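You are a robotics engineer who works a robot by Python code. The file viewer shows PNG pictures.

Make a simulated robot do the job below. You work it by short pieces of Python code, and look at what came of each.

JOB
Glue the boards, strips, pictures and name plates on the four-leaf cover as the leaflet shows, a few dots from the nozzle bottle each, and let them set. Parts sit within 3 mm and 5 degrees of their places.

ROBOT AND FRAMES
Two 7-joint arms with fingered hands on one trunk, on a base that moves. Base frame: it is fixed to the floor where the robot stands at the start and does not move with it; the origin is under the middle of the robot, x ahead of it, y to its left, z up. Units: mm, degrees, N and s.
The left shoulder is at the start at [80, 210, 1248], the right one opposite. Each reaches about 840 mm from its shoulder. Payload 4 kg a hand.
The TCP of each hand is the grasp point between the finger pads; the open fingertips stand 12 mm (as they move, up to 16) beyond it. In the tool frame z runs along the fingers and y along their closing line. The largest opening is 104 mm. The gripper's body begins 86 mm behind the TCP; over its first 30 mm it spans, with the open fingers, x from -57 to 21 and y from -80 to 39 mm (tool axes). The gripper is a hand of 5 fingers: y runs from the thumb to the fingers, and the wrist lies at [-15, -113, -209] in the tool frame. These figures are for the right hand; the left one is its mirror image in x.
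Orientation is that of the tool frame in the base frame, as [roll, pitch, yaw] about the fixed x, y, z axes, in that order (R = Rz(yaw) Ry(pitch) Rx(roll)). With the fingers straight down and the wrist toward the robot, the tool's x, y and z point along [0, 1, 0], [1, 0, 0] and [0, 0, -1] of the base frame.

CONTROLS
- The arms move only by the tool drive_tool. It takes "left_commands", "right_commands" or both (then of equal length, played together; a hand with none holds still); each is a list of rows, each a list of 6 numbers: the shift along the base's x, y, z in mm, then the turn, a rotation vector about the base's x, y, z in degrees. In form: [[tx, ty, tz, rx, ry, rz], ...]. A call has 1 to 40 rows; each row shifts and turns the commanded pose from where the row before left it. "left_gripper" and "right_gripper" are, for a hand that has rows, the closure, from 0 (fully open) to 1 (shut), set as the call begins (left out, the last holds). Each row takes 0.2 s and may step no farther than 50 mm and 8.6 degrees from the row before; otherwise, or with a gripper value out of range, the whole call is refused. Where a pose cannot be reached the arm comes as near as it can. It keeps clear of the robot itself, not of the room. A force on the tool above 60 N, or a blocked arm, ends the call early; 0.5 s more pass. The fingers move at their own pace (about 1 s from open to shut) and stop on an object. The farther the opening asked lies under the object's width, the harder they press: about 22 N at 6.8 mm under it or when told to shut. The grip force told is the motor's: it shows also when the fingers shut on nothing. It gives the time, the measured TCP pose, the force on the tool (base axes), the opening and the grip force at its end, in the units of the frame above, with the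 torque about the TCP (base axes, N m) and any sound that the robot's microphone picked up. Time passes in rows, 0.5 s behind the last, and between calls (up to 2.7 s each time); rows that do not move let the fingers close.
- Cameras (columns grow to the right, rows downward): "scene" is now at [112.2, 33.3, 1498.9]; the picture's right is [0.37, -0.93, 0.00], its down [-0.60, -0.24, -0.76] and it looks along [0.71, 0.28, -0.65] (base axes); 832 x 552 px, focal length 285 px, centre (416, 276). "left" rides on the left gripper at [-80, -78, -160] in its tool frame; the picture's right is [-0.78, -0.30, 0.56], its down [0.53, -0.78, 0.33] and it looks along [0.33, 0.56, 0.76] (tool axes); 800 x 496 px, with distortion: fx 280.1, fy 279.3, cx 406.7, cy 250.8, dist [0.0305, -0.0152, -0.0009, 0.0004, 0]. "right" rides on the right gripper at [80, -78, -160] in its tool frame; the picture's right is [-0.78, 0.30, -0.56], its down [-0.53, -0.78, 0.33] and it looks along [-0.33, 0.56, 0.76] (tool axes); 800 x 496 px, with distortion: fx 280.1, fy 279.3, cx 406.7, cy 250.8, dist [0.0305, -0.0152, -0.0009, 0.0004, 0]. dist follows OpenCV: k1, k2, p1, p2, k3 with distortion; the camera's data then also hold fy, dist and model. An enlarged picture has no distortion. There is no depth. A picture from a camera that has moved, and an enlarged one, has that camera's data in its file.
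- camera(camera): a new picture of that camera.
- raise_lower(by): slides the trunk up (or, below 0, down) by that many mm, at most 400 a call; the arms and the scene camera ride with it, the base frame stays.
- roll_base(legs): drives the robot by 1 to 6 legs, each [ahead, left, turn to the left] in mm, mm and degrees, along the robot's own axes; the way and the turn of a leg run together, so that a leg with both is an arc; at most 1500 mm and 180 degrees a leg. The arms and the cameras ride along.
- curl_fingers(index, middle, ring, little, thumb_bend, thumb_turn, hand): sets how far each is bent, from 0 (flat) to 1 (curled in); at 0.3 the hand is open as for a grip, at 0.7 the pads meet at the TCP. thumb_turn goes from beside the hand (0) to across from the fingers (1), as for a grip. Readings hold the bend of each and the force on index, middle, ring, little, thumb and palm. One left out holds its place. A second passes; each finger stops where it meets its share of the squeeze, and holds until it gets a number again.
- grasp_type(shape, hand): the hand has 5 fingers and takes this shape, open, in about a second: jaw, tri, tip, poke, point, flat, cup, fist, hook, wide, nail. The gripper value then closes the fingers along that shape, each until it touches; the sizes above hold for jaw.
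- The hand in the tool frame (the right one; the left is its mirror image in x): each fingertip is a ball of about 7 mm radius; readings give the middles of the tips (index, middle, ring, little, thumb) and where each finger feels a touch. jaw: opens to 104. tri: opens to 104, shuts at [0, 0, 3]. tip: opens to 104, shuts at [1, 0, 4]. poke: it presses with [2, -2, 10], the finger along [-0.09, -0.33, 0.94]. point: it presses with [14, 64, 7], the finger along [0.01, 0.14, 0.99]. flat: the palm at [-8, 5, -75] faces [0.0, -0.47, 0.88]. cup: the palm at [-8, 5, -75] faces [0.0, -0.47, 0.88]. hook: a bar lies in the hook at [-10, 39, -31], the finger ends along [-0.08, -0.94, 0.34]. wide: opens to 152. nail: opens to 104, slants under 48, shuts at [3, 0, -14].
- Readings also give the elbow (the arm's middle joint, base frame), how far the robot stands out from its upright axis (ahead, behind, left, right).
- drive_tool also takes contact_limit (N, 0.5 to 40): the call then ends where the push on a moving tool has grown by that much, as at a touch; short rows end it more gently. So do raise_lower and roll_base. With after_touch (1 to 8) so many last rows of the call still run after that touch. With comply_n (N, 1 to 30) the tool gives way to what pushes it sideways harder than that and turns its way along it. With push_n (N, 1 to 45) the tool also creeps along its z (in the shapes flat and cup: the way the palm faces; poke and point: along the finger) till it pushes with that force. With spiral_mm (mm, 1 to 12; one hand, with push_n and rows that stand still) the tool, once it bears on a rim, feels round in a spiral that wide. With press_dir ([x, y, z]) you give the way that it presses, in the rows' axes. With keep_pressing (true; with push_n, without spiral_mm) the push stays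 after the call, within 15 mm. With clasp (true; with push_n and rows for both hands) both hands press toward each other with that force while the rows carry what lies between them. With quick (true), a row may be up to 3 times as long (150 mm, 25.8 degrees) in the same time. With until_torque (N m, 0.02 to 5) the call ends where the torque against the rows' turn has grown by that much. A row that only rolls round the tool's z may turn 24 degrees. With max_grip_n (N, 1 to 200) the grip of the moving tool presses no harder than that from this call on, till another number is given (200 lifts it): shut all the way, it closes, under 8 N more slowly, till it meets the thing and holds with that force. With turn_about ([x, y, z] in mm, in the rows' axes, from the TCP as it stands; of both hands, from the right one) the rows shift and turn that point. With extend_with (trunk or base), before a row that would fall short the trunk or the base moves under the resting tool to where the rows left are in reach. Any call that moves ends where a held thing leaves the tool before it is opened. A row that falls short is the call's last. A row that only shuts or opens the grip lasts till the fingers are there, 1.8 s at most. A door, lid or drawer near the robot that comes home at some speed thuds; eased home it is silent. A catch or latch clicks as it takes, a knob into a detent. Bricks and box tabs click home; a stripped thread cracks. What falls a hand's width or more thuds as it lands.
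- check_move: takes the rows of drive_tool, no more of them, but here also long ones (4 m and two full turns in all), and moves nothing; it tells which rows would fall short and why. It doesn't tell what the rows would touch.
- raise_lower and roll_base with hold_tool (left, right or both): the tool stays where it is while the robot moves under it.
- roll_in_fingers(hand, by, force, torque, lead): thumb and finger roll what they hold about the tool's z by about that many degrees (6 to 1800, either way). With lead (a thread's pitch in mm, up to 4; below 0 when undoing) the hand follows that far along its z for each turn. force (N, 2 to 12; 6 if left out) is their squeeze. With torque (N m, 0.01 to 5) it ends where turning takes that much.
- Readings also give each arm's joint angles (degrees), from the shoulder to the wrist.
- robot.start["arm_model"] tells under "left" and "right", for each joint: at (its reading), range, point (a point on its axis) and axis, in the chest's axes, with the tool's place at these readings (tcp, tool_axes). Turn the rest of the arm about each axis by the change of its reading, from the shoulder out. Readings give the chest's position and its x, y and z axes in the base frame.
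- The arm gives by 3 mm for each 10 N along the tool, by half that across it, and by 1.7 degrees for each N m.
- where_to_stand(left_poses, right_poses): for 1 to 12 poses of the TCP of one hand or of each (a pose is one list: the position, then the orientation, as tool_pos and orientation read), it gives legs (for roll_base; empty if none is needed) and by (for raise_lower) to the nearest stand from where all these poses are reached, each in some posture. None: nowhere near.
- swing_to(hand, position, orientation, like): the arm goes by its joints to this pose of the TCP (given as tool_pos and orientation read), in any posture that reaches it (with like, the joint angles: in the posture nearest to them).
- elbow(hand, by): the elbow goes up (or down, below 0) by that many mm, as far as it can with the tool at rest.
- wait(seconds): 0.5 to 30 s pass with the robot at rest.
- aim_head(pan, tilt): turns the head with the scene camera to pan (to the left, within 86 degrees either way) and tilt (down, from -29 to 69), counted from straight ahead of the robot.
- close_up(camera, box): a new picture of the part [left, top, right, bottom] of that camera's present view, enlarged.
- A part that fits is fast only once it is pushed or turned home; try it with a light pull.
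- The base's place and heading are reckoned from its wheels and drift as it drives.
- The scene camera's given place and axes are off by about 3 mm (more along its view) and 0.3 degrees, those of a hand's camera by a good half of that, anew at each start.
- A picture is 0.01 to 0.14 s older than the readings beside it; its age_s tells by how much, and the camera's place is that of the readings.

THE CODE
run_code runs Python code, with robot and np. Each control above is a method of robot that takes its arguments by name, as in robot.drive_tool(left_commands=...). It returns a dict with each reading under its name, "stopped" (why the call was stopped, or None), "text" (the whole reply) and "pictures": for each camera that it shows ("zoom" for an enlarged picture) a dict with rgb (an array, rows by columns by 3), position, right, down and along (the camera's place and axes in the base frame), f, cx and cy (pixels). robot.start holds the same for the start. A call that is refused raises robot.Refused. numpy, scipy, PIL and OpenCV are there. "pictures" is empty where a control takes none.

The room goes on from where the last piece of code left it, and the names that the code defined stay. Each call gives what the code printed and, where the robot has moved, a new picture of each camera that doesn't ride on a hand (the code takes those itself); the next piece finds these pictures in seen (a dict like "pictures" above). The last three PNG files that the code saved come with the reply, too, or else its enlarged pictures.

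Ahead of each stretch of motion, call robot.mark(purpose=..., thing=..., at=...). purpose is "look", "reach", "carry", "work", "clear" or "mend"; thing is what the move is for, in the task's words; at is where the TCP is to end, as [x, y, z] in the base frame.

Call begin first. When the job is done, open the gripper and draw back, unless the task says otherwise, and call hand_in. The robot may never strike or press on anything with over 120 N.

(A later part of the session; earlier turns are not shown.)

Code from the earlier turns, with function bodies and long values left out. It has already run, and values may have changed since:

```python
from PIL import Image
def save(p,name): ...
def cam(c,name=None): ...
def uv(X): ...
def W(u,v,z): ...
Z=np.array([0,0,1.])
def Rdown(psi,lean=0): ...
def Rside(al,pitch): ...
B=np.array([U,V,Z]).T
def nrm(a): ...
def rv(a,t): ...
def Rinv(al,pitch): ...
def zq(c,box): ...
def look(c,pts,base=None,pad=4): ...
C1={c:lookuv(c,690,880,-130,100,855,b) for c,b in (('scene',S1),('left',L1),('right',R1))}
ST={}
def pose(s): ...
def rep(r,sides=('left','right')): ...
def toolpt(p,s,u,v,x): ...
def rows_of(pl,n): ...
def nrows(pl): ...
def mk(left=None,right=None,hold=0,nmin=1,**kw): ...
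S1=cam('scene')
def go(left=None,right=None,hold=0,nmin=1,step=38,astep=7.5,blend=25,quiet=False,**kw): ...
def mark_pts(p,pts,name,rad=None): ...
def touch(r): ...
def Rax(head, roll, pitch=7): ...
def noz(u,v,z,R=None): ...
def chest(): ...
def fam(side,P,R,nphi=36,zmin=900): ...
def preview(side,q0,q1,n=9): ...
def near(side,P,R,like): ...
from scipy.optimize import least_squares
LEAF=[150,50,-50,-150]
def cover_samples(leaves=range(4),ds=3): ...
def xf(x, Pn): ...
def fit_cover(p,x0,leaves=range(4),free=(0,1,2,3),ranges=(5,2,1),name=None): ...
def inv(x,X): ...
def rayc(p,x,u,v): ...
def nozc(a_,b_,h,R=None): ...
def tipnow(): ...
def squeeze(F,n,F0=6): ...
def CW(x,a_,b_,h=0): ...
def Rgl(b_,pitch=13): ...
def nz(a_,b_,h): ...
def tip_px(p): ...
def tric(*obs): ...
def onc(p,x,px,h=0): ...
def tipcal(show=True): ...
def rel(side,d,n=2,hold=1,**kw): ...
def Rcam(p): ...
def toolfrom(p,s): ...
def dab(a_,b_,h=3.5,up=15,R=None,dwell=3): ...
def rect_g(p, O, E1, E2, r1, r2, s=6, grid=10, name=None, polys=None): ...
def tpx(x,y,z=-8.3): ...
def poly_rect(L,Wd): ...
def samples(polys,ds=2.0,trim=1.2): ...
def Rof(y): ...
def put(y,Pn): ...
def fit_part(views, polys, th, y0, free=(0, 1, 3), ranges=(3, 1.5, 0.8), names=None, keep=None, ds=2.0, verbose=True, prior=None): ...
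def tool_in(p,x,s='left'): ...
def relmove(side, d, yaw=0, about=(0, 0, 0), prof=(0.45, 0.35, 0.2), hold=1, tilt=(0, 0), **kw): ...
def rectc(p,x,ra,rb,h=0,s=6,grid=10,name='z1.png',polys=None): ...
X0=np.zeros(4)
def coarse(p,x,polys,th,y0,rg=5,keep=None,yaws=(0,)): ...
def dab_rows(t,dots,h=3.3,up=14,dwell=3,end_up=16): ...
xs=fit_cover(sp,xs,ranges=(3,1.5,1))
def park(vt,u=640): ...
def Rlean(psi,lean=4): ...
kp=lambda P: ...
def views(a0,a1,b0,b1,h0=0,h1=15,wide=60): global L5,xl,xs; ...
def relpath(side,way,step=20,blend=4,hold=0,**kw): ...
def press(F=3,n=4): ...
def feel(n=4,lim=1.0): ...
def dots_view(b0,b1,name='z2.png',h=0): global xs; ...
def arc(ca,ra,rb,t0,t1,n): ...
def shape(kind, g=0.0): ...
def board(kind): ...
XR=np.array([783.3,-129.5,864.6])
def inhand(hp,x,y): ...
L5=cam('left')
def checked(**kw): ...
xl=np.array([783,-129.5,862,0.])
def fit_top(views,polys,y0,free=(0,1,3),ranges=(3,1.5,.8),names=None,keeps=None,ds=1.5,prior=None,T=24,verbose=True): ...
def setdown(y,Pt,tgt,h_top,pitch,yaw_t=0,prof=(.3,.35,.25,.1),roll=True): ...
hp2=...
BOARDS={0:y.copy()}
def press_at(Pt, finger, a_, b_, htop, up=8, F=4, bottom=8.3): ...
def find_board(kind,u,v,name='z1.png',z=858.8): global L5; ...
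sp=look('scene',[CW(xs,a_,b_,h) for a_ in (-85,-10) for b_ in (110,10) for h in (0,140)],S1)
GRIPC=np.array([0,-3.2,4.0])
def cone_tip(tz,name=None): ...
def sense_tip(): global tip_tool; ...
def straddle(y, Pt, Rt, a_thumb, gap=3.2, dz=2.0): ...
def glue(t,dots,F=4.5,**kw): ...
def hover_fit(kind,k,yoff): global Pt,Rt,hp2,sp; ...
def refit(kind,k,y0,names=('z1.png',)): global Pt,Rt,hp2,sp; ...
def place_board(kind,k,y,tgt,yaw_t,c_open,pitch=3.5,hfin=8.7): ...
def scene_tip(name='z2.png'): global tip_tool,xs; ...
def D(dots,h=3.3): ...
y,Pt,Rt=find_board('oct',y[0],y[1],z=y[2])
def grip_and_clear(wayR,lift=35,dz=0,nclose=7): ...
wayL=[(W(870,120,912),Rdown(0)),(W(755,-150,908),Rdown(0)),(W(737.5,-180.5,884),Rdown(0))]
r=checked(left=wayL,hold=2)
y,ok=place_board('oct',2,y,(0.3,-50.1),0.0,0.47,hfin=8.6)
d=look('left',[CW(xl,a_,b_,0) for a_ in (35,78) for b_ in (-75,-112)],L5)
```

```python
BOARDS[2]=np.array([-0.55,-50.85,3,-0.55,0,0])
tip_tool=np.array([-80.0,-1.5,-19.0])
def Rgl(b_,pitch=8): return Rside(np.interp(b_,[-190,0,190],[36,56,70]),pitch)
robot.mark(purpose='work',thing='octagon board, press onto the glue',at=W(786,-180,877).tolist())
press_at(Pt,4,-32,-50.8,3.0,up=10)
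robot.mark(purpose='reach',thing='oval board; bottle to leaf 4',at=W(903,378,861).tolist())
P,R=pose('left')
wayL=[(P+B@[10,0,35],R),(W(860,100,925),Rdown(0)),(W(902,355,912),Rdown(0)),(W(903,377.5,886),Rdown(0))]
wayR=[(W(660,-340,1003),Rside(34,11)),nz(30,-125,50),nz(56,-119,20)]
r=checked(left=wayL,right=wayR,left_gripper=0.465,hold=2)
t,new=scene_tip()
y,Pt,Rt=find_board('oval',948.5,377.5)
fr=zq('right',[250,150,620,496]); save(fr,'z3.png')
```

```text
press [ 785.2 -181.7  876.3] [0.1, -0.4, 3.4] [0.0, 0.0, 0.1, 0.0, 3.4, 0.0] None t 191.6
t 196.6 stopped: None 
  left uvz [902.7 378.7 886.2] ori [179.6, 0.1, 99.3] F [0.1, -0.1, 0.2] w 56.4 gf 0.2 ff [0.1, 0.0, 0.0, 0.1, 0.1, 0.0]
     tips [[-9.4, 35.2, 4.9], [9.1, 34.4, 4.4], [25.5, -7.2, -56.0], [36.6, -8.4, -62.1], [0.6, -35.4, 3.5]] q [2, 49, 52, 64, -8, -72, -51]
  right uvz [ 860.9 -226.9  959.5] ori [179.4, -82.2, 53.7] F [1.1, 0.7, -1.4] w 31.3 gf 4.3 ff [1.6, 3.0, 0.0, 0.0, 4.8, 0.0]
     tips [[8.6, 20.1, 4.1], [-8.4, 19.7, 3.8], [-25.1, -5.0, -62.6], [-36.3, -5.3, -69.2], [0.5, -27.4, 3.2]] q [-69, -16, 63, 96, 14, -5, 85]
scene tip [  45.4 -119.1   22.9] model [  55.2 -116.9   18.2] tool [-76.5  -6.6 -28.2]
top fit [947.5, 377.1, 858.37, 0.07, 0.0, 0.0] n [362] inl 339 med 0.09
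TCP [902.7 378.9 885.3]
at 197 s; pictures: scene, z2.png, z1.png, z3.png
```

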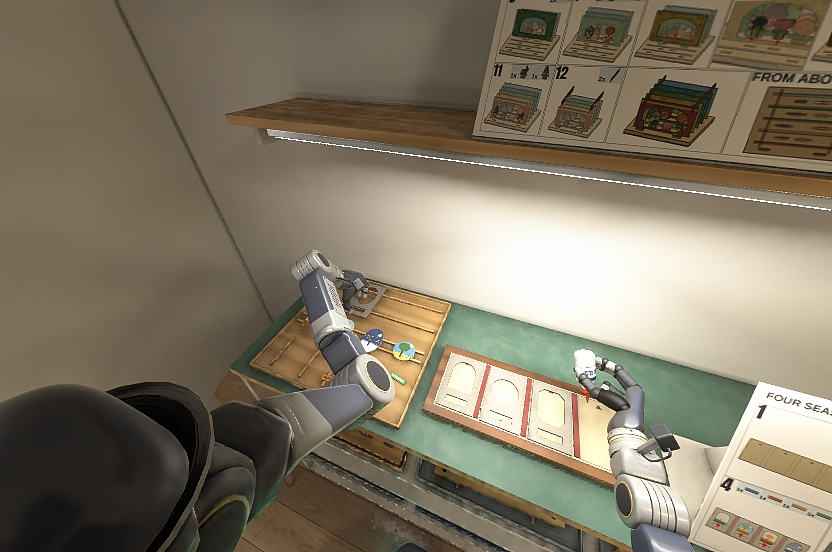

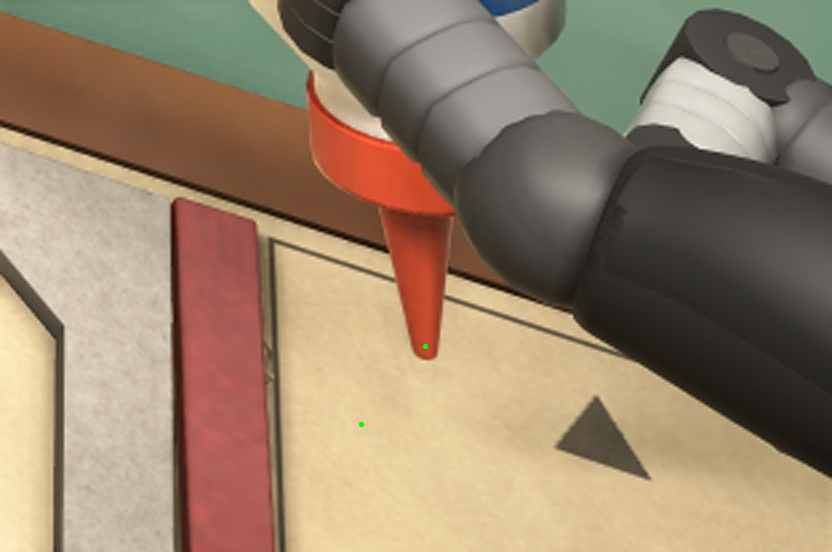

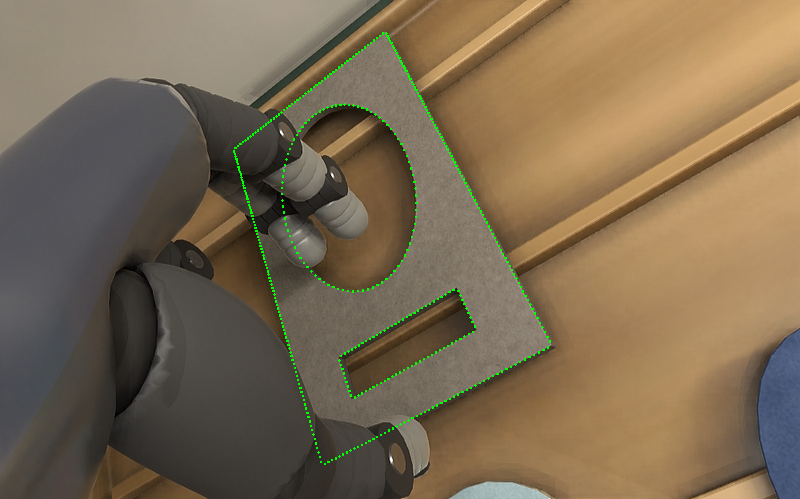

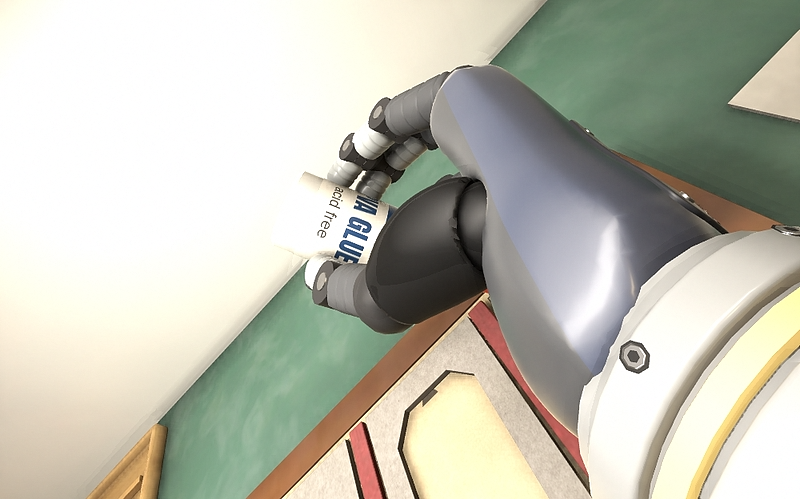

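```python
bz=zq('right',[355,240,455,335]); save(bz,'z1.png')
t0=tipnow(); sb=look('scene',[CW(xs,t0[0]+a_,t0[1]+b_,h) for a_ in (-20,50) for b_ in (-30,55) for h in (10,130)],S1); save(sb,'z2.png')
def placed_polys(ks):
    out=[]
    for k in ks:
        yb=BOARDS[k]; c,s_=np.cos(np.radians(yb[3])),np.sin(np.radians(yb[3]))
        out+=[np.array(pl)@np.array([[c,s_],[-s_,c]])+yb[:2] for pl in board(KIND[k])]
    return out
KIND=['arch','round','oct','oval']
def register(p,x0,ks,ranges=(3,1.5,1,.8),name=None,free=(0,1,2,3)):
    y=fit_top([(p,X0)],placed_polys(ks),[x0[0],x0[1],x0[2]+3,x0[3],0,0],free=free,ranges=ranges,names=[name] if name else None,verbose=False)
    x=np.array([y[0],y[1],y[2]-3,y[3]]); print('reg',x.round(2)); return x
sc_=look('scene',[CW(xs,a_,b_) for a_ in (-80,80) for b_ in (200,-200)],S1); xs=fit_cover(sc_,xs,ranges=(1.5,1))
for k in range(3):
    s1=look('scene',[CW(xs,a_,LEAF[k]+b_) for a_ in (-76,76) for b_ in (50,-50)],S1)
    print(BOARDS[k].round(2)); fit_top([(s1,xs)],board(KIND[k]),[*BOARDS[k][:2],3,BOARDS[k][3],0,0],free=(0,1,3),ranges=(1.5,1,.8))
fr=zq('right',[330,340,560,496]); xr=register(fr,np.r_[XR,0],[1,2],name='z3.png')
```

```text
cover fit [ 7.8028e+02 -1.2739e+02  8.6113e+02 -1.0000e-02] n 167 inl 118 med 0.19
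[-1.6000e-01  1.5044e+02  3.2000e+00  2.7000e-01  1.5000e-01 -4.0000e-02]
top fit [0.16, 150.68, 3.0, 0.33, 0.0, 0.0] n [481] inl 393 med 0.06
[-0.39 50.37  2.94 -0.51 -0.09 -0.5 ]
top fit [-0.42, 50.36, 3.0, -0.21, 0.0, 0.0] n [403] inl 360 med 0.06
[ -0.55 -50.85   3.    -0.55   0.     0.  ]
top fit [-0.61, -51.01, 3.0, -0.33, 0.0, 0.0] n [490] inl 437 med 0.12
reg [ 7.8394e+02 -1.3132e+02  8.6583e+02  2.3000e-01]
at 197 s; pictures: z1.png, z2.png, z3.png
```

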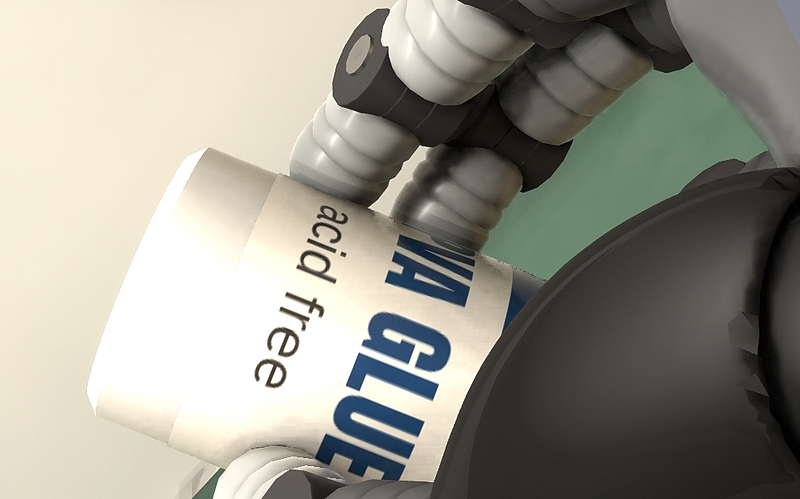

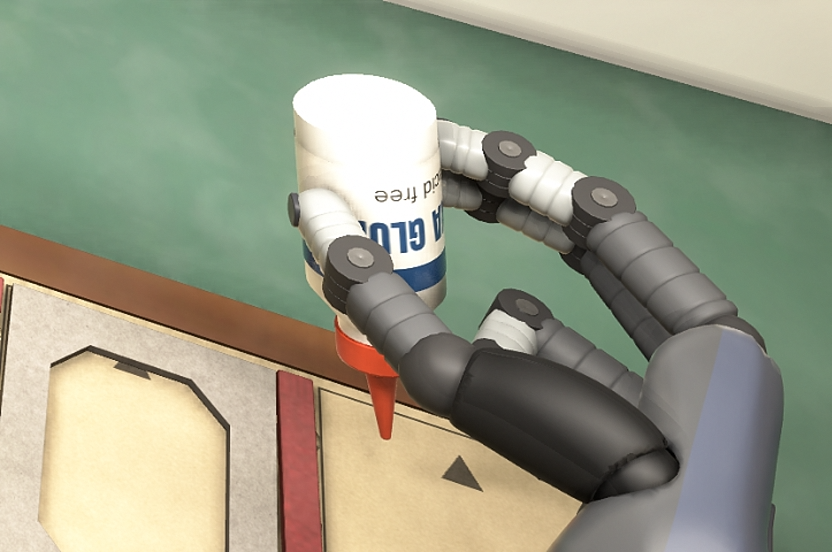

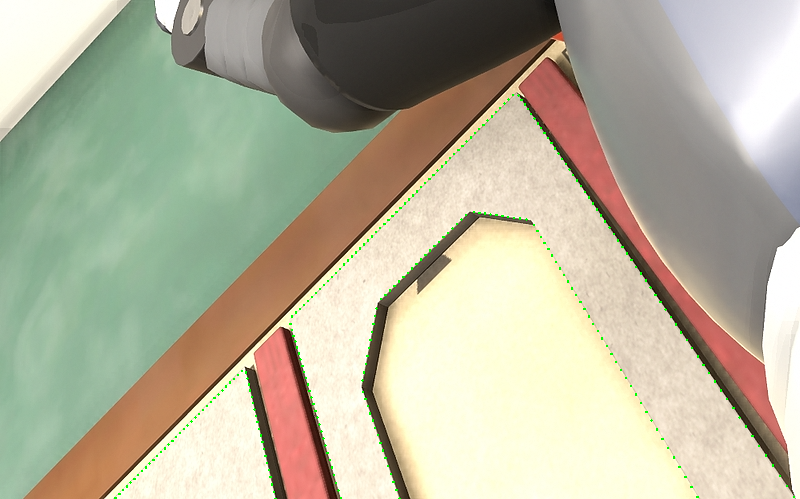

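```python
for k,yy in enumerate([[0.0,150.55,3,0.3,0,0],[-0.4,50.37,3,-0.35,0,0],[-0.6,-50.9,3,-0.45,0,0]]): BOARDS[k]=np.array(yy)
xs_loc=register(sb,xs,[1,2],free=(0,1))
def fit_axis(sil,onaxis,tipobs,t0,g0):
    sil=[rayc(p,x,*q) for p,x,q in sil]; ona=[rayc(p,x,*q) for p,x,q in onaxis]; o,d=rayc(tipobs[0],tipobs[1],*tipobs[2])
    def res(z):
        t=z[:3]; ax=nrm([z[3],z[4],1]); out=[]
        for oo,dd in sil: out.append(abs((oo-t)@nrm(np.cross(dd,ax)))-z[5])
        for oo,dd in ona: out.append((oo-t)@nrm(np.cross(dd,ax)))
        out+=list(np.cross(t-o,d)); return np.array(out)
    a0=(g0-t0)/(g0-t0)[2]; s=least_squares(res,[*t0,a0[0],a0[1],19]); print('res',s.fun.round(2),'R',s.x[5].round(2)); return s.x[:3],nrm([s.x[3],s.x[4],1])
P,R=pose('right'); gc=B.T@(P+R@GRIPC)-XR
tt,ax=fit_axis([(bz,xr,q) for q in [(208,148),(541,281),(97,417),(200,459)]]+[(sb,xs_loc,q) for q in [(293,103),(306,275),(437,122),(447,280)]],[(sb,xs_loc,(381,376))],(sb,xs_loc,(386,433)),t,gc)
Pt_r,Rt_r=tool_in(bz,xr,'right'); tl=Rt_r.T@(tt-Pt_r); axl=Rt_r.T@ax
print('tip',tt.round(1),'axis',ax.round(3),'tool',tl.round(1),'grip point',(tl-axl*tl[0]/axl[0]).round(1),'len',abs(tl[0]/axl[0]).round(1),'TCP true',Pt_r.round(1),'reading',(uv(P)-XR).round(1))
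```

```text
reg [ 7.8035e+02 -1.2747e+02  8.6113e+02 -1.0000e-02]
res [-0.13  0.01 -0.08 -0.01  0.02  0.01  0.02  0.16 -0.22 -0.08 -0.02 -0.05] R 19.0
tip [  48.  -120.1   19.7] axis [0.376 0.341 0.862] tool [-78.9  -3.6 -25.4] grip point [ 0.  -2.7  7.3] len 85.4 TCP true [ 76.7 -97.9  94.3] reading [ 77.6 -97.4  94.9]
at 197 s; pictures: none, as the robot has not moved
```

```python
bz2=zq('right',[300,200,520,400]); Pc,Rc=toolfrom(bz2,'right'); save(bz2,'z1.png')
Image.fromarray(np.asarray(bz2['rgb']).astype(np.uint8)).crop((200,120,480,360)).resize((1120,960),Image.LANCZOS).save('z2.png')
print(ST['right_fingertips'],[l for l in r['text'].split('\n') if 'right_touch' in l])
```

```text
[[8.6, 20.1, 4.1], [-8.4, 19.7, 3.8], [-25.1, -5.0, -62.6], [-36.3, -5.3, -69.2], [0.5, -27.4, 3.2]] ['right_touch: [[8.7, 15.1, 5.4], [-7.4, 17.2, 2.6], -, -, [0.3, -21.5, 3.4]]']
at 197 s; pictures: z1.png, z2.png
```

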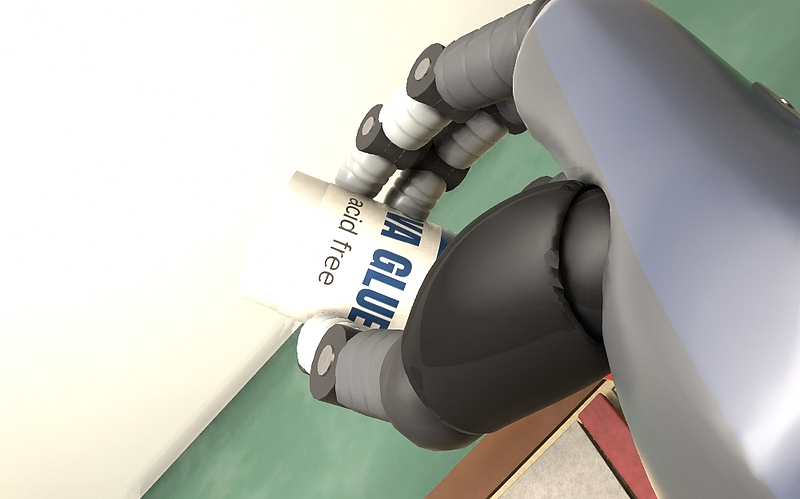

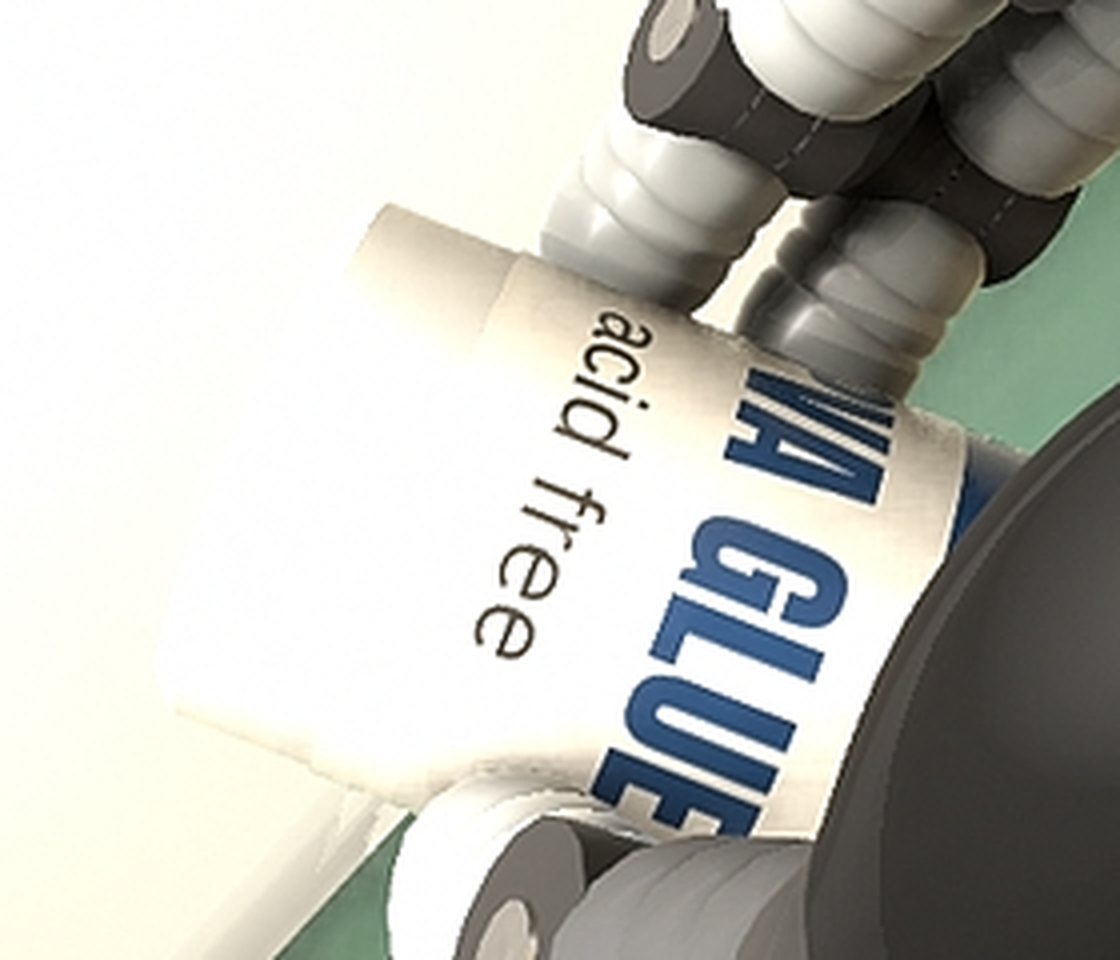

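```python
tip_tool=tl.copy(); GRIPC=tl-axl*tl[0]/axl[0]; TIPL=np.linalg.norm(tip_tool-GRIPC)
tg=straddle(y,Pt,Rt,-70,dz=2.1,gap=2.5); print(tg)
robot.mark(purpose='work',thing='glue dots for the oval board',at=nz(-63,-150,16)[0].tolist())
r=glue(tt,D([(58,-120),(58,-181),(-63.5,-150.5)]),h=4.0)
y,Pt,Rt=find_board('oval',y[0],y[1],z=y[2]); print([(Pt+Rt@np.array(ST['left_fingertips'][i])-y[:3]).round(1) for i in (0,1,4)])
bz2=zq('right',[300,200,520,400]); save(bz2,'z3.png')
```

```text
[902.0815946  377.30291382 860.47224227]
t 203.3 stopped: None 
  right grip [1.7, 3.2, 0.0, 0.0, 4.9, 0.0]
top fit [948.28, 376.99, 858.58, -0.01, 0.0, 0.0] n [337] inl 334 med 0.04
TCP [903.2 376.5 860.4]
[array([ -9.9, -10. ,  -2.9]), array([-10.7,   8.5,  -2.3]), array([-80.5,   0.2,  -2. ])]
at 203 s; pictures: scene, z1.png, z3.png
```

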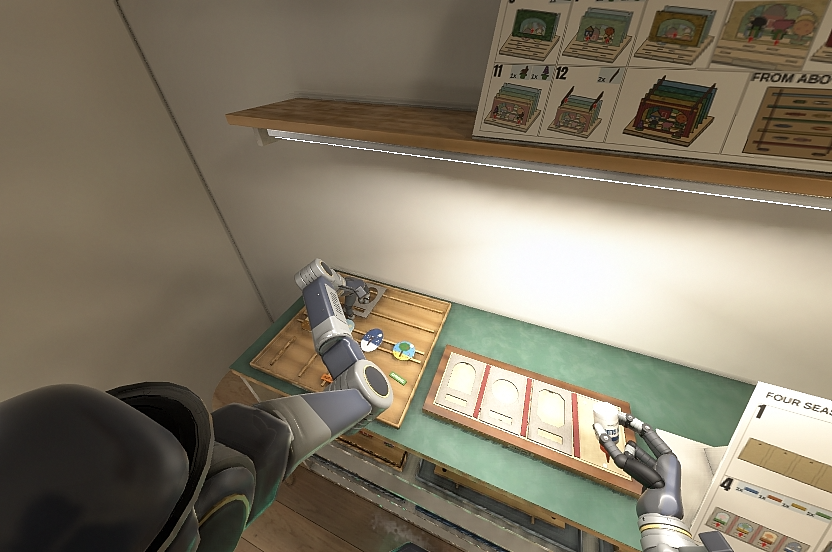

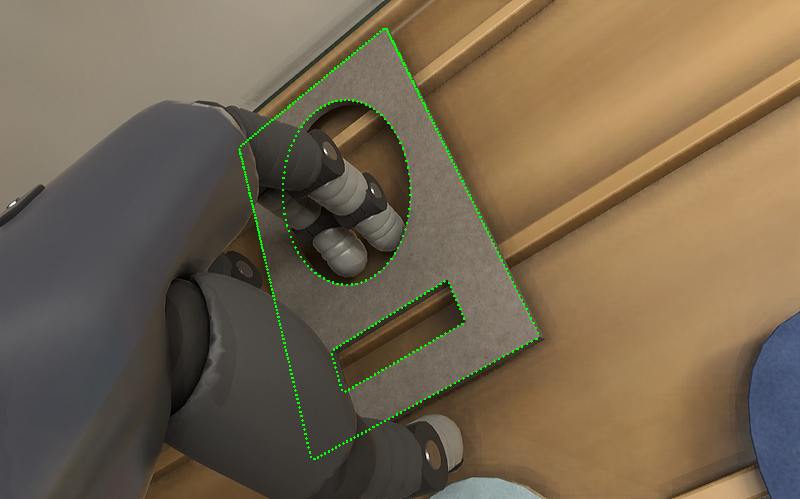

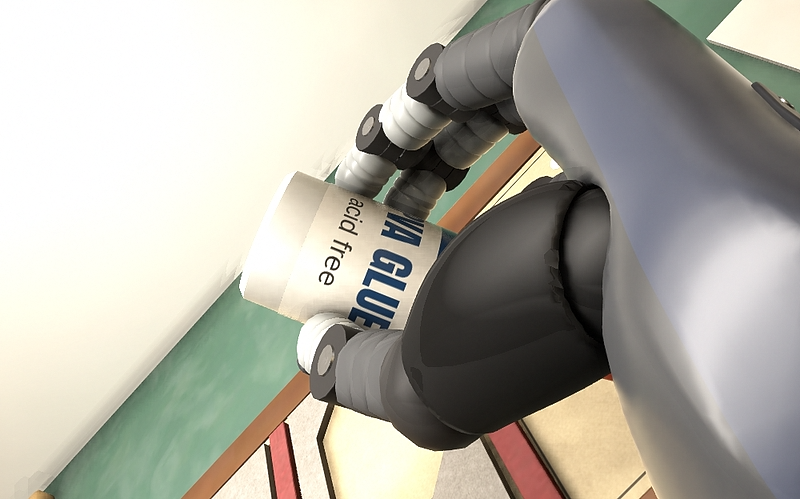

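```python
robot.mark(purpose='carry',thing='oval board to leaf 4; bottle withdraws',at=W(738,-281,876).tolist())
t=tipnow()
r=grip_and_clear([nz(t[0]-15,t[1]-10,40),(W(640,-390,1000),Rside(28,10)),(W(590,-560,1003),Rside(12,10))],dz=0.7)
dots_view(-210,-90); bz2=zq('right',[300,200,520,400]); save(bz2,'z3.png'); rep(r,['right'])
```

```text
t 206.7 stopped: None 
  left uvz [903.5 375.8 897.1] ori [179.6, 0.0, 99.3] F [0.4, 0.2, 0.1] w 43.5 gf 4.9 ff [3.2, 2.6, 0.0, 0.0, 4.9, 0.0]
     tips [[-9.6, 27.9, 4.5], [8.9, 28.0, 3.5], [24.9, -6.1, -63.6], [35.9, -5.5, -69.3], [-0.1, -31.0, 2.3]] q [2, 50, 52, 65, -10, -74, -50]
['left_touch: [[-11.9, 24.0, 3.6], [12.4, 22.6, 4.8], -, -, [0.4, -25.6, 2.5]]', 'right_touch: [[9.1, 15.2, 4.4], [-8.6, 17.4, 3.9], -, -, [0.3, -21.4, 3.3]]']
cover fit [ 7.8004e+02 -1.2747e+02  8.6074e+02  1.7000e-01] n 178 inl 163 med 0.11
t 206.7 stopped: None 
  right uvz [ 591.2 -559.4 1001.7] ori [178.8, -80.1, 22.5] F [0.5, -0.6, -0.6] w 31.3 gf 4.6 ff [1.6, 3.0, 0.0, 0.1, 4.6, 0.0]
     tips [[8.1, 19.3, 4.5], [-8.4, 19.7, 3.8], [-25.1, -5.0, -62.6], [-36.3, -5.3, -69.2], [0.5, -27.4, 3.2]] q [-25, -67, 53, 106, 33, 19, 103]
at 207 s; pictures: scene, z2.png, z3.png
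```

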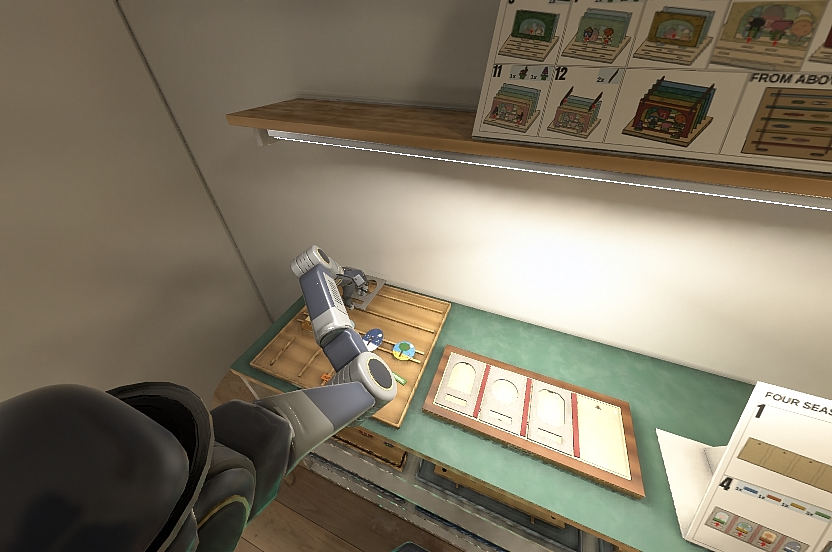

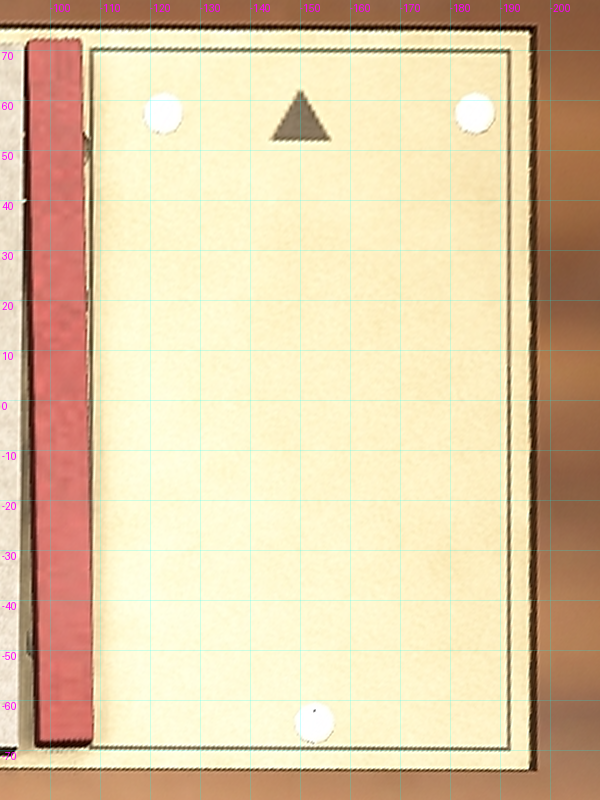

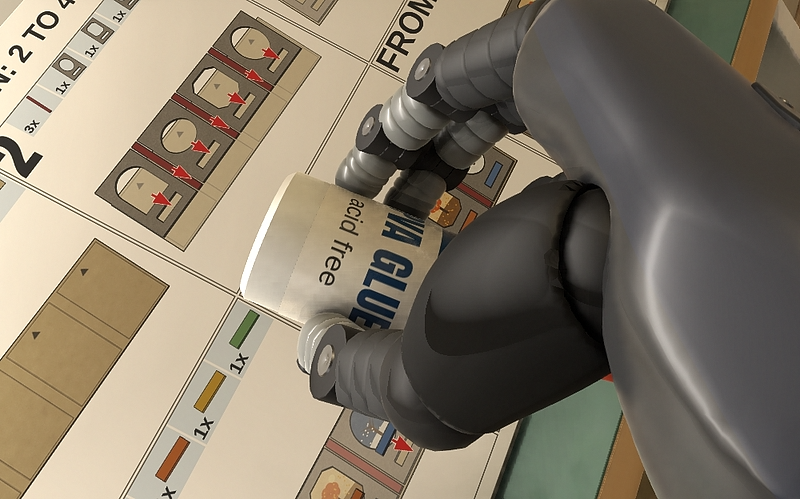

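```python
xa=fit_cover(C1['left'],[779.7,-131.5,863,0]); xb=fit_cover(C1['scene'],[779.7,-127.4,862.1,0]); xc=fit_cover(C1['right'],[782.3,-127.5,860.8,0])
s4=look('scene',[CW(xs,a_,b_) for a_ in (-100,100) for b_ in (-90,-220)],S1); xd=fit_cover(s4,xs,ranges=(1.5,1),leaves=[3])
for p,x,nm in ((C1['left'],xa,'z1.png'),(C1['right'],xc,'z2.png')): rectc(p,x,(-100,-60),(180,225),1.5,16,5,nm)
rectc(s4,xd,(-100,100),(-222,-185),1.5,6,5,'z3.png');
```

```text
cover fit [ 7.7970e+02 -1.3151e+02  8.6307e+02  3.0000e-02] n 319 inl 319 med 0.05
cover fit [ 779.73 -127.37  862.1     0.  ] n 375 inl 375 med 0.09
cover fit [ 7.8234e+02 -1.2754e+02  8.6081e+02  8.0000e-02] n 346 inl 310 med 0.08
cover fit [ 7.8008e+02 -1.2711e+02  8.6136e+02  5.0000e-02] n 123 inl 121 med 0.08
at 207 s; pictures: z1.png, z2.png, z3.png
```

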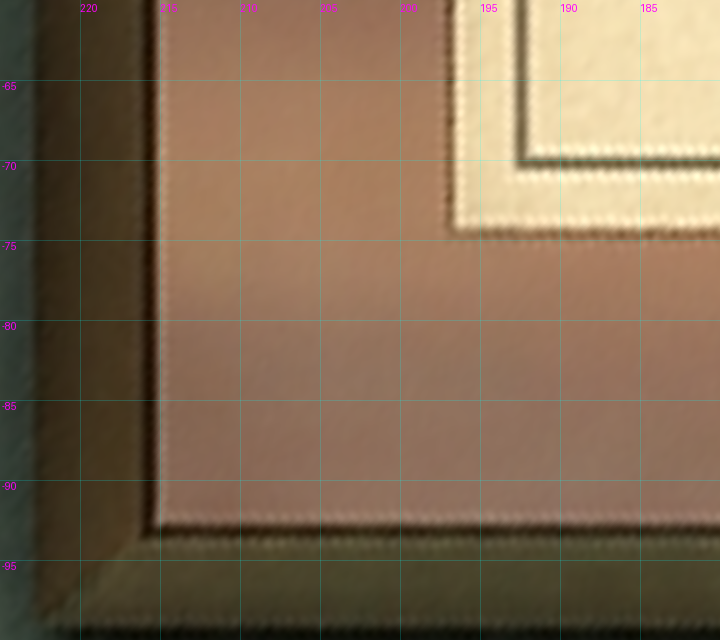

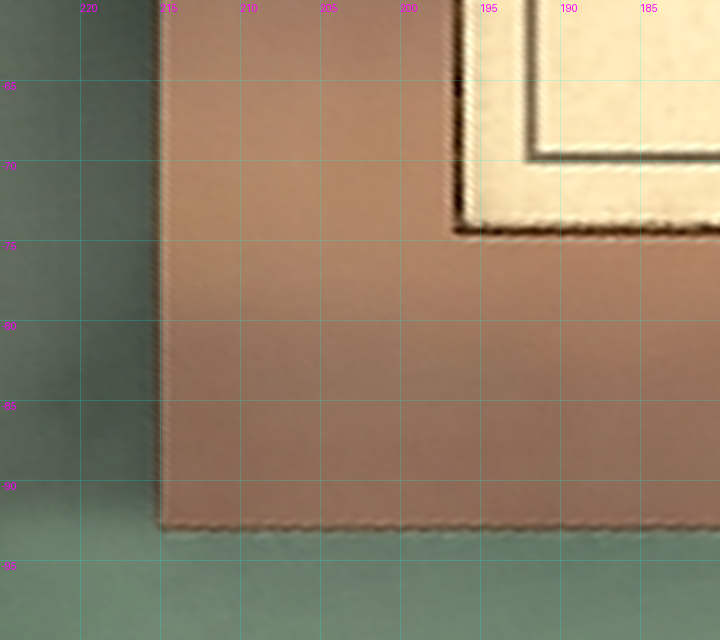

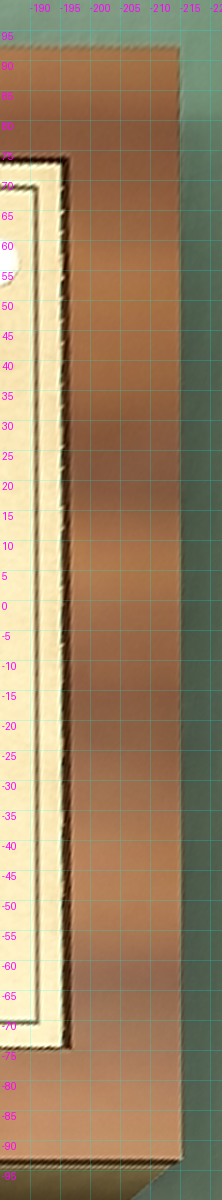

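```python
FRAME=[poly_rect(185.6,429.6),poly_rect(149.2,393.2)[::-1]]
for p,x in ((C1['left'],xa),(C1['scene'],xb),(C1['right'],xc),(s4,xd)): fit_top([(p,x)],FRAME,[0,0,1.3,0,0,0],free=(0,1,2,3),ranges=(1.5,1,.8))
def reg_frame(p,x0,name=None,free=(0,1,2,3),keep=None):
    y=fit_top([(p,X0)],FRAME,[x0[0],x0[1],x0[2]+1.3,x0[3],0,0],free=free,ranges=(3,1.5,1,.8),names=[name] if name else None,verbose=False,keeps=[keep])
    x=np.array([y[0],y[1],y[2]-1.3,y[3]]); print('rim reg',x.round(2)); return x
wayL=[(W(870,300,915),Rdown(0)),(W(760,-245,910),Rdown(0)),(W(738,-281,884),Rdown(0))]
r=checked(left=wayL,hold=2); touch(r)
L5=cam('left'); hp2=look('left',[CW(xl,a_,b_,h) for a_ in (-98,98) for b_ in (-95,-222) for h in (0,20)],L5)
xl1=reg_frame(hp2,xl,'z2.png'); xl2=fit_cover(hp2,xl1,leaves=[3],ranges=(1.5,1),free=(0,1))
xl=xl1; Pt,Rt=tool_in(hp2,xl); c0=Pt+Rt@[0,44,2]; print(Pt.round(1))
y=coarse(hp2,xl,board('oval'),0,[*c0,0,0,0],keep=lambda P:P[:,1]<0,rg=4,yaws=(-3,-1.5,0,1.5,3))
y=fit_top([(hp2,xl)],board('oval'),y,free=range(6),ranges=(3,2,1.2,.8),names=['z1.png']); print('in hand',inhand(hp2,xl,y))
```

```text
top fit [0.52, -0.18, 0.2, -0.02, 0.0, 0.0] n [742] inl 581 med 0.11
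top fit [0.8, 0.39, -0.32, -0.01, 0.0, 0.0] n [921] inl 733 med 0.12
top fit [0.04, 0.19, 2.16, 0.07, 0.0, 0.0] n [770] inl 465 med 0.18
top fit [-0.18, -0.37, 1.11, 0.0, 0.0, 0.0] n [759] inl 618 med 0.12
t 212.0 stopped: None 
  left uvz [ 737.2 -279.8  883.4] ori [179.9, 0.4, 99.5] F [-0.2, 0.8, 0.2] w 43.8 gf 5.3 ff [3.0, 2.5, 0.1, 0.0, 4.7, 0.0]
     tips [[-9.6, 27.9, 4.5], [8.9, 28.0, 3.5], [24.9, -6.1, -63.6], [35.9, -5.5, -69.3], [-0.1, -31.0, 2.3]] q [-76, 50, 36, 52, -55, -71, 52]
['left_touch: [[-11.4, 23.4, 3.8], [12.2, 23.6, 4.0], -, -, [-0.6, -24.9, 3.2]]', 'right_touch: [[8.7, 14.6, 5.0], [-9.5, 17.1, 3.6], -, -, [-0.2, -20.9, 2.8]]']
rim reg [ 7.8174e+02 -1.3036e+02  8.6203e+02  1.3000e-01]
cover fit [ 7.8198e+02 -1.2996e+02  8.6203e+02  1.3000e-01] n 49 inl 49 med 0.03
[ -44.3 -148.7   20.9]
top fit [-0.73, -148.9, 18.97, -0.71, -1.75, 0.77] n [339] inl 314 med 0.08
in hand [-0.1 43.5  2.1]
at 212 s; pictures: scene, z2.png, z1.png
```

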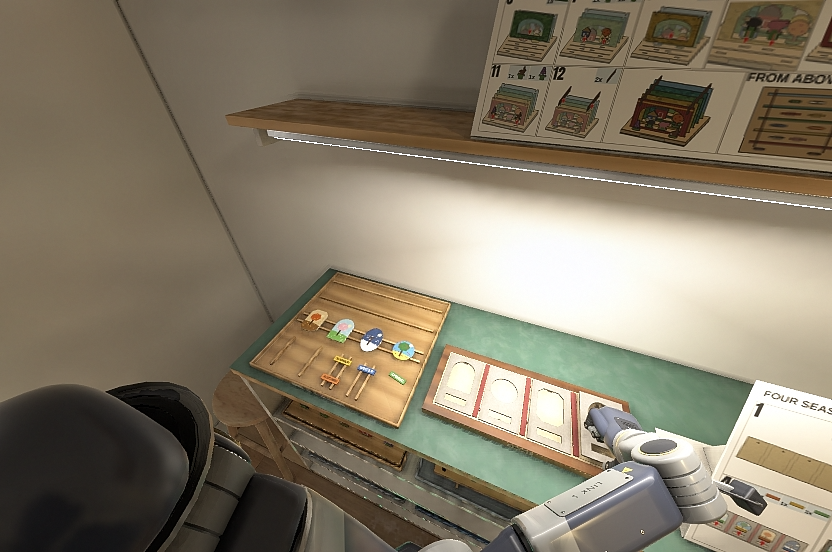

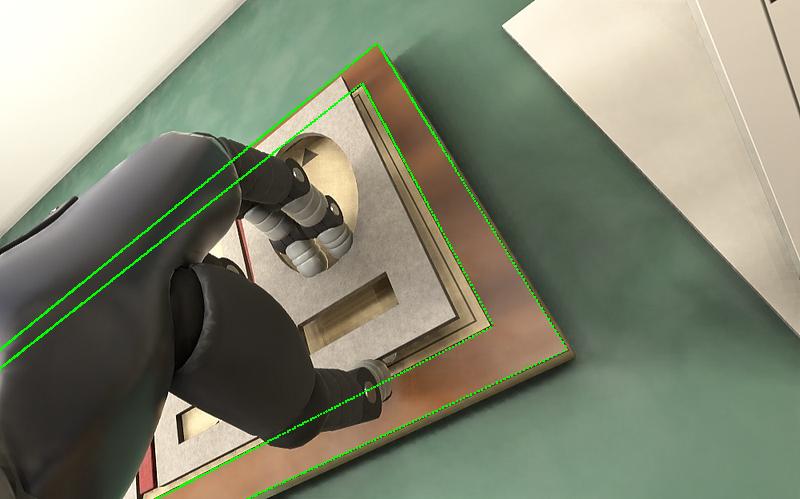

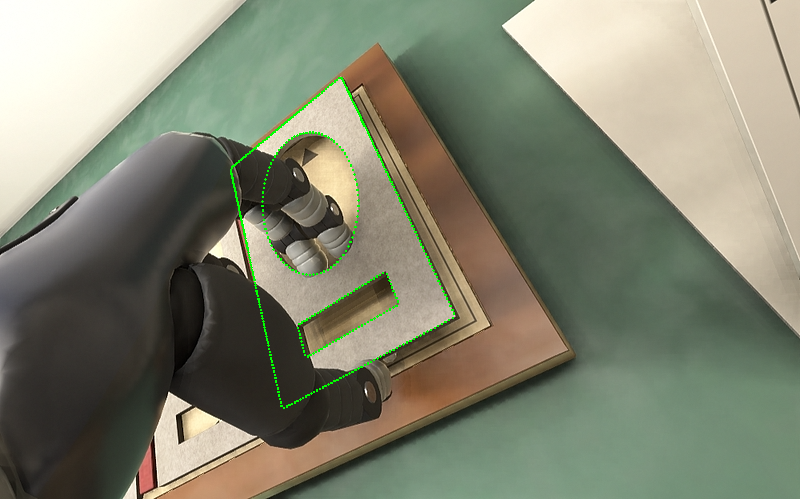

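```python
refit_old=refit
def refit(kind,k,y0,names=('z1.png',)):
    global hp2,Pt,Rt,xl,L5
    L5=cam('left'); hp2=look('left',[CW(xl,a_,b_,h) for a_ in (-98,98) for b_ in (-95,-222) for h in (0,20)],L5)
    xl=reg_frame(hp2,xl)+[.25,.4,0,0]; Pt,Rt=tool_in(hp2,xl); print('TCP',Pt.round(1))
    hp3=look('left',[CW(xl,a_,b_,h) for a_ in (-76,76) for b_ in (-105,-198) for h in (0,12)],L5)
    return fit_top([(hp3,xl)],board(kind),y0,free=range(6),ranges=(2.5,1.5,1,.8),names=list(names))
y[:2]-=[.25,.4]; Pt[:2]-=[.25,.4]
y,ok=place_board('oval',3,y,(0.4,-150.9),0.5,0.465,hfin=8.6)
s4=look('scene',[CW(xs,a_,b_) for a_ in (-90,90) for b_ in (-80,-210)],S1); save(s4,'z2.png')
```

```text
rim reg [ 7.8236e+02 -1.3051e+02  8.6128e+02  6.0000e-02]
TCP [ -42.7 -151.8   14.9]
top fit [0.72, -151.1, 10.89, 0.42, 0.56, 3.62] n [339] inl 309 med 0.06
[0.1, -0.2, 0.3] [3.3, 2.6, 0.0, 0.0, 4.9, 0.1]
rim reg [ 7.8353e+02 -1.2909e+02  8.6220e+02  5.0000e-02]
TCP [ -43.6 -151.5   13.4]
top fit [-0.3, -150.8, 9.5, 0.38, 0.35, 3.59] n [342] inl 313 med 0.05
rim reg [ 7.8167e+02 -1.2939e+02  8.6217e+02  1.5000e-01]
TCP [ -43.6 -151.7   13.6]
top fit [-1.03, -151.56, 4.33, 0.7, -0.0, -0.02] n [338] inl 284 med 0.07
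at 215 s; pictures: scene, z1.png, z2.png
```

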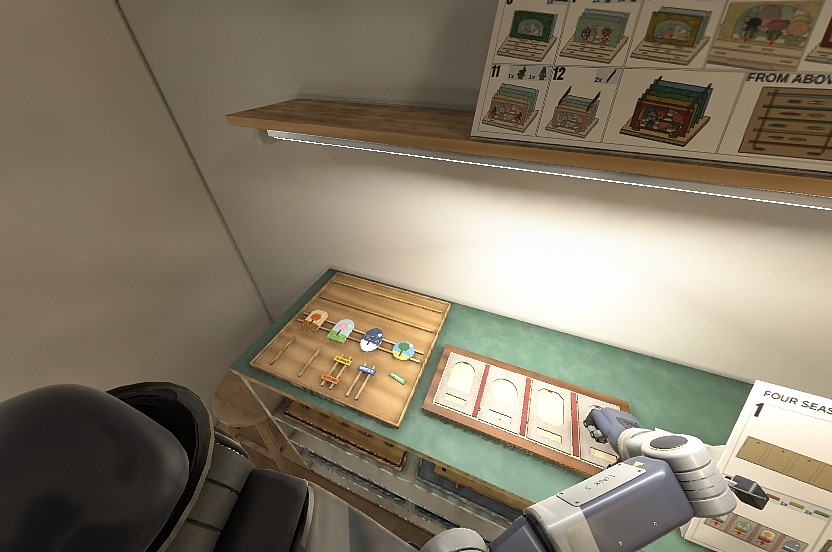

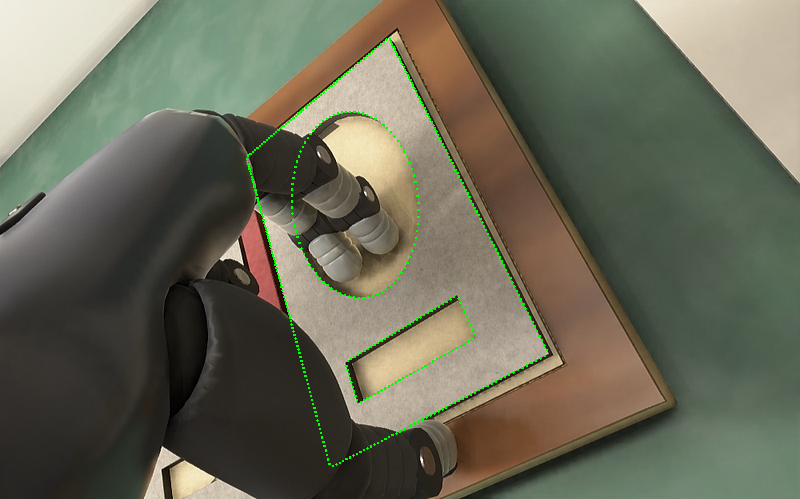

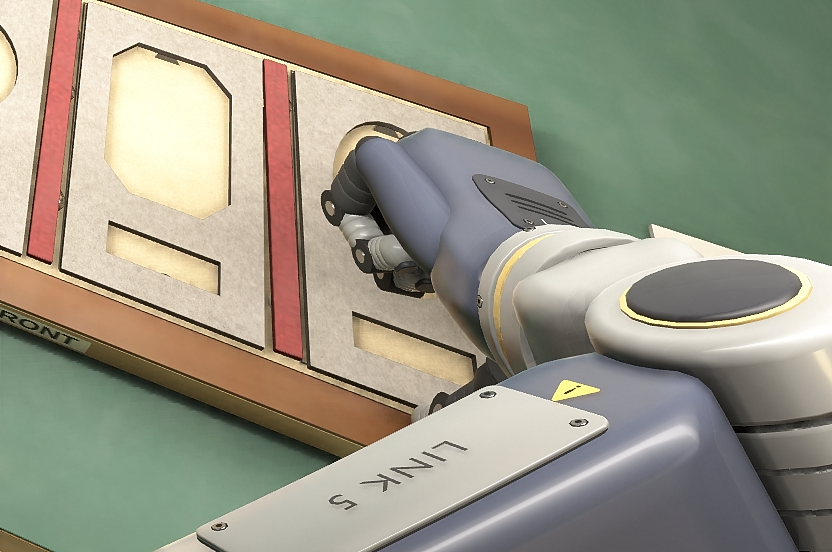

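```python
BOARDS[3]=np.array([-0.5,-151.2,3,0.7,0,0])
robot.mark(purpose='work',thing='oval board, press onto the glue',at=W(786,-281,877).tolist())
press_at(Pt,4,-32.5,-151.5,4.0,up=10)
bz2=zq('right',[300,200,520,400]); save(bz2,'z3.png'); bz=zq('right',[355,240,455,335]); save(bz,'z1.png')
print(ST['right_finger forces'])
```

```text
press [ 785.4 -282.2  877.7] [-0.9, -0.4, 5.6] [0.0, 0.0, 0.0, 0.0, 5.2, 0.0] None t 218.0
[1.6, 2.9, 0.1, 0.0, 4.6, 0.0]
at 218 s; pictures: scene, z3.png, z1.png
```

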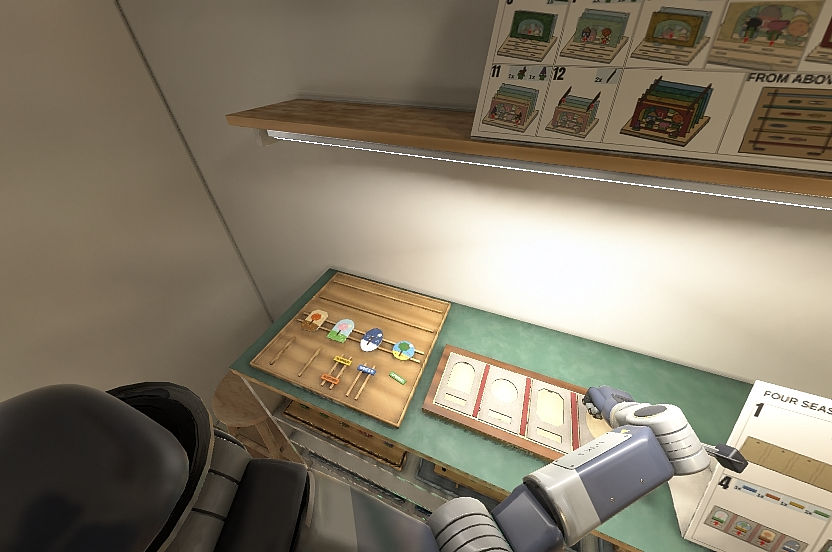

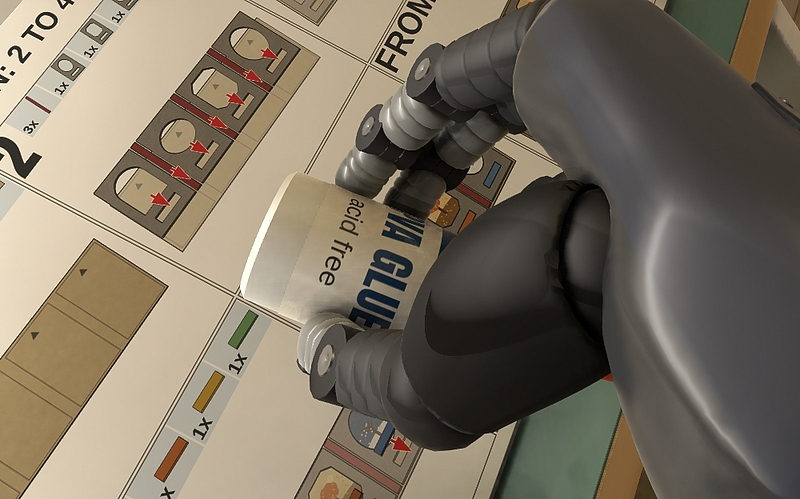

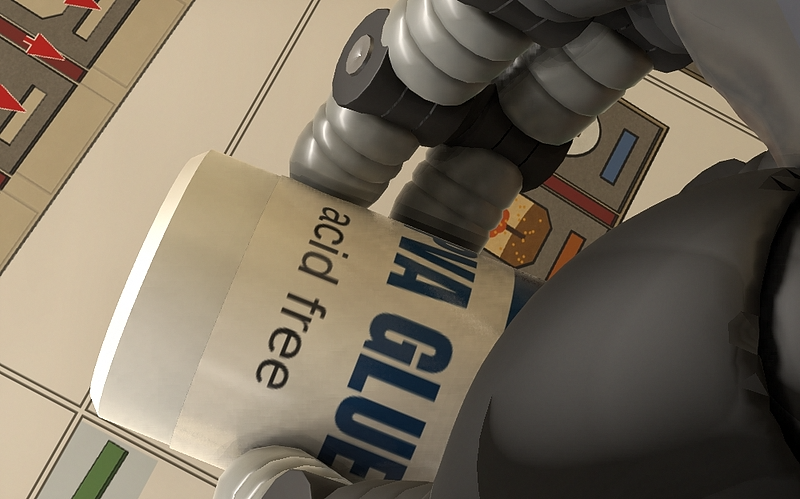

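```python
def Rup(al):
    R=Rinv(al,22.5); v=R@(-axl); ax=np.cross(v,Z); return rv(nrm(ax),np.arcsin(np.linalg.norm(ax)))@R
bot_tool=tl+117*axl; Ru=Rup(20); spot=W(647,-215,843); print(bot_tool.round(1),uv(spot-Ru@bot_tool))
P,R=pose('left')
wayL=[(P+B@[5,5,35],R),(W(820,0,930),Rdown(0)),(W(817,350,915),Rdown(0)),(W(817,376,886),Rdown(0))]
wayR=[(W(610,-480,1030),Rax(5,90,-8)),(W(630,-330,990),Rup(12)),(spot+[0,0,60]-Ru@bot_tool,Ru),(spot+[0,0,14]-Ru@bot_tool,Ru)]
c=mk(left=wayL,right=wayR,astep=6.5); print(len(c['left_commands']),robot.check_move(**c)['text'].split('\n')[0])
Rn=Rinv(20,3); Pn_=spot+[0,0,34]-Rn@[0,-3,3.3]
c=mk(left=wayL,right=wayR+[(spot-Ru@bot_tool,Ru),(Pn_,Rn),(Pn_+[0,0,90],Rn)],astep=8,step=48); print(len(c['left_commands']),robot.check_move(**c)['text'].split('\n')[0])
for nm,(Pp,Rr) in (('down',(spot-Ru@bot_tool,Ru)),('regrip',(Pn_,Rn))): print(nm,'cam',uv(Pp+Rr@[80,-78,-160]),'wrist',uv(Pp+Rr@[-15,-113,-209]),'low',uv(Pp+Rr@[24,30,-40]))
```

```text
[29.1 -2.3 19.4] [ 639.7 -214.8  877.3]
34 every row is in reach
32 every row is in reach
down cam [ 498.8 -349.2  865.5] wrist [ 502.  -384.1  972.4] low [ 586.1 -202.4  870.1]
regrip cam [ 515.5 -342.7  805.7] wrist [ 486.1 -390.6  903.1] low [ 593.9 -199.2  855.3]
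at 218 s; pictures: scene
```

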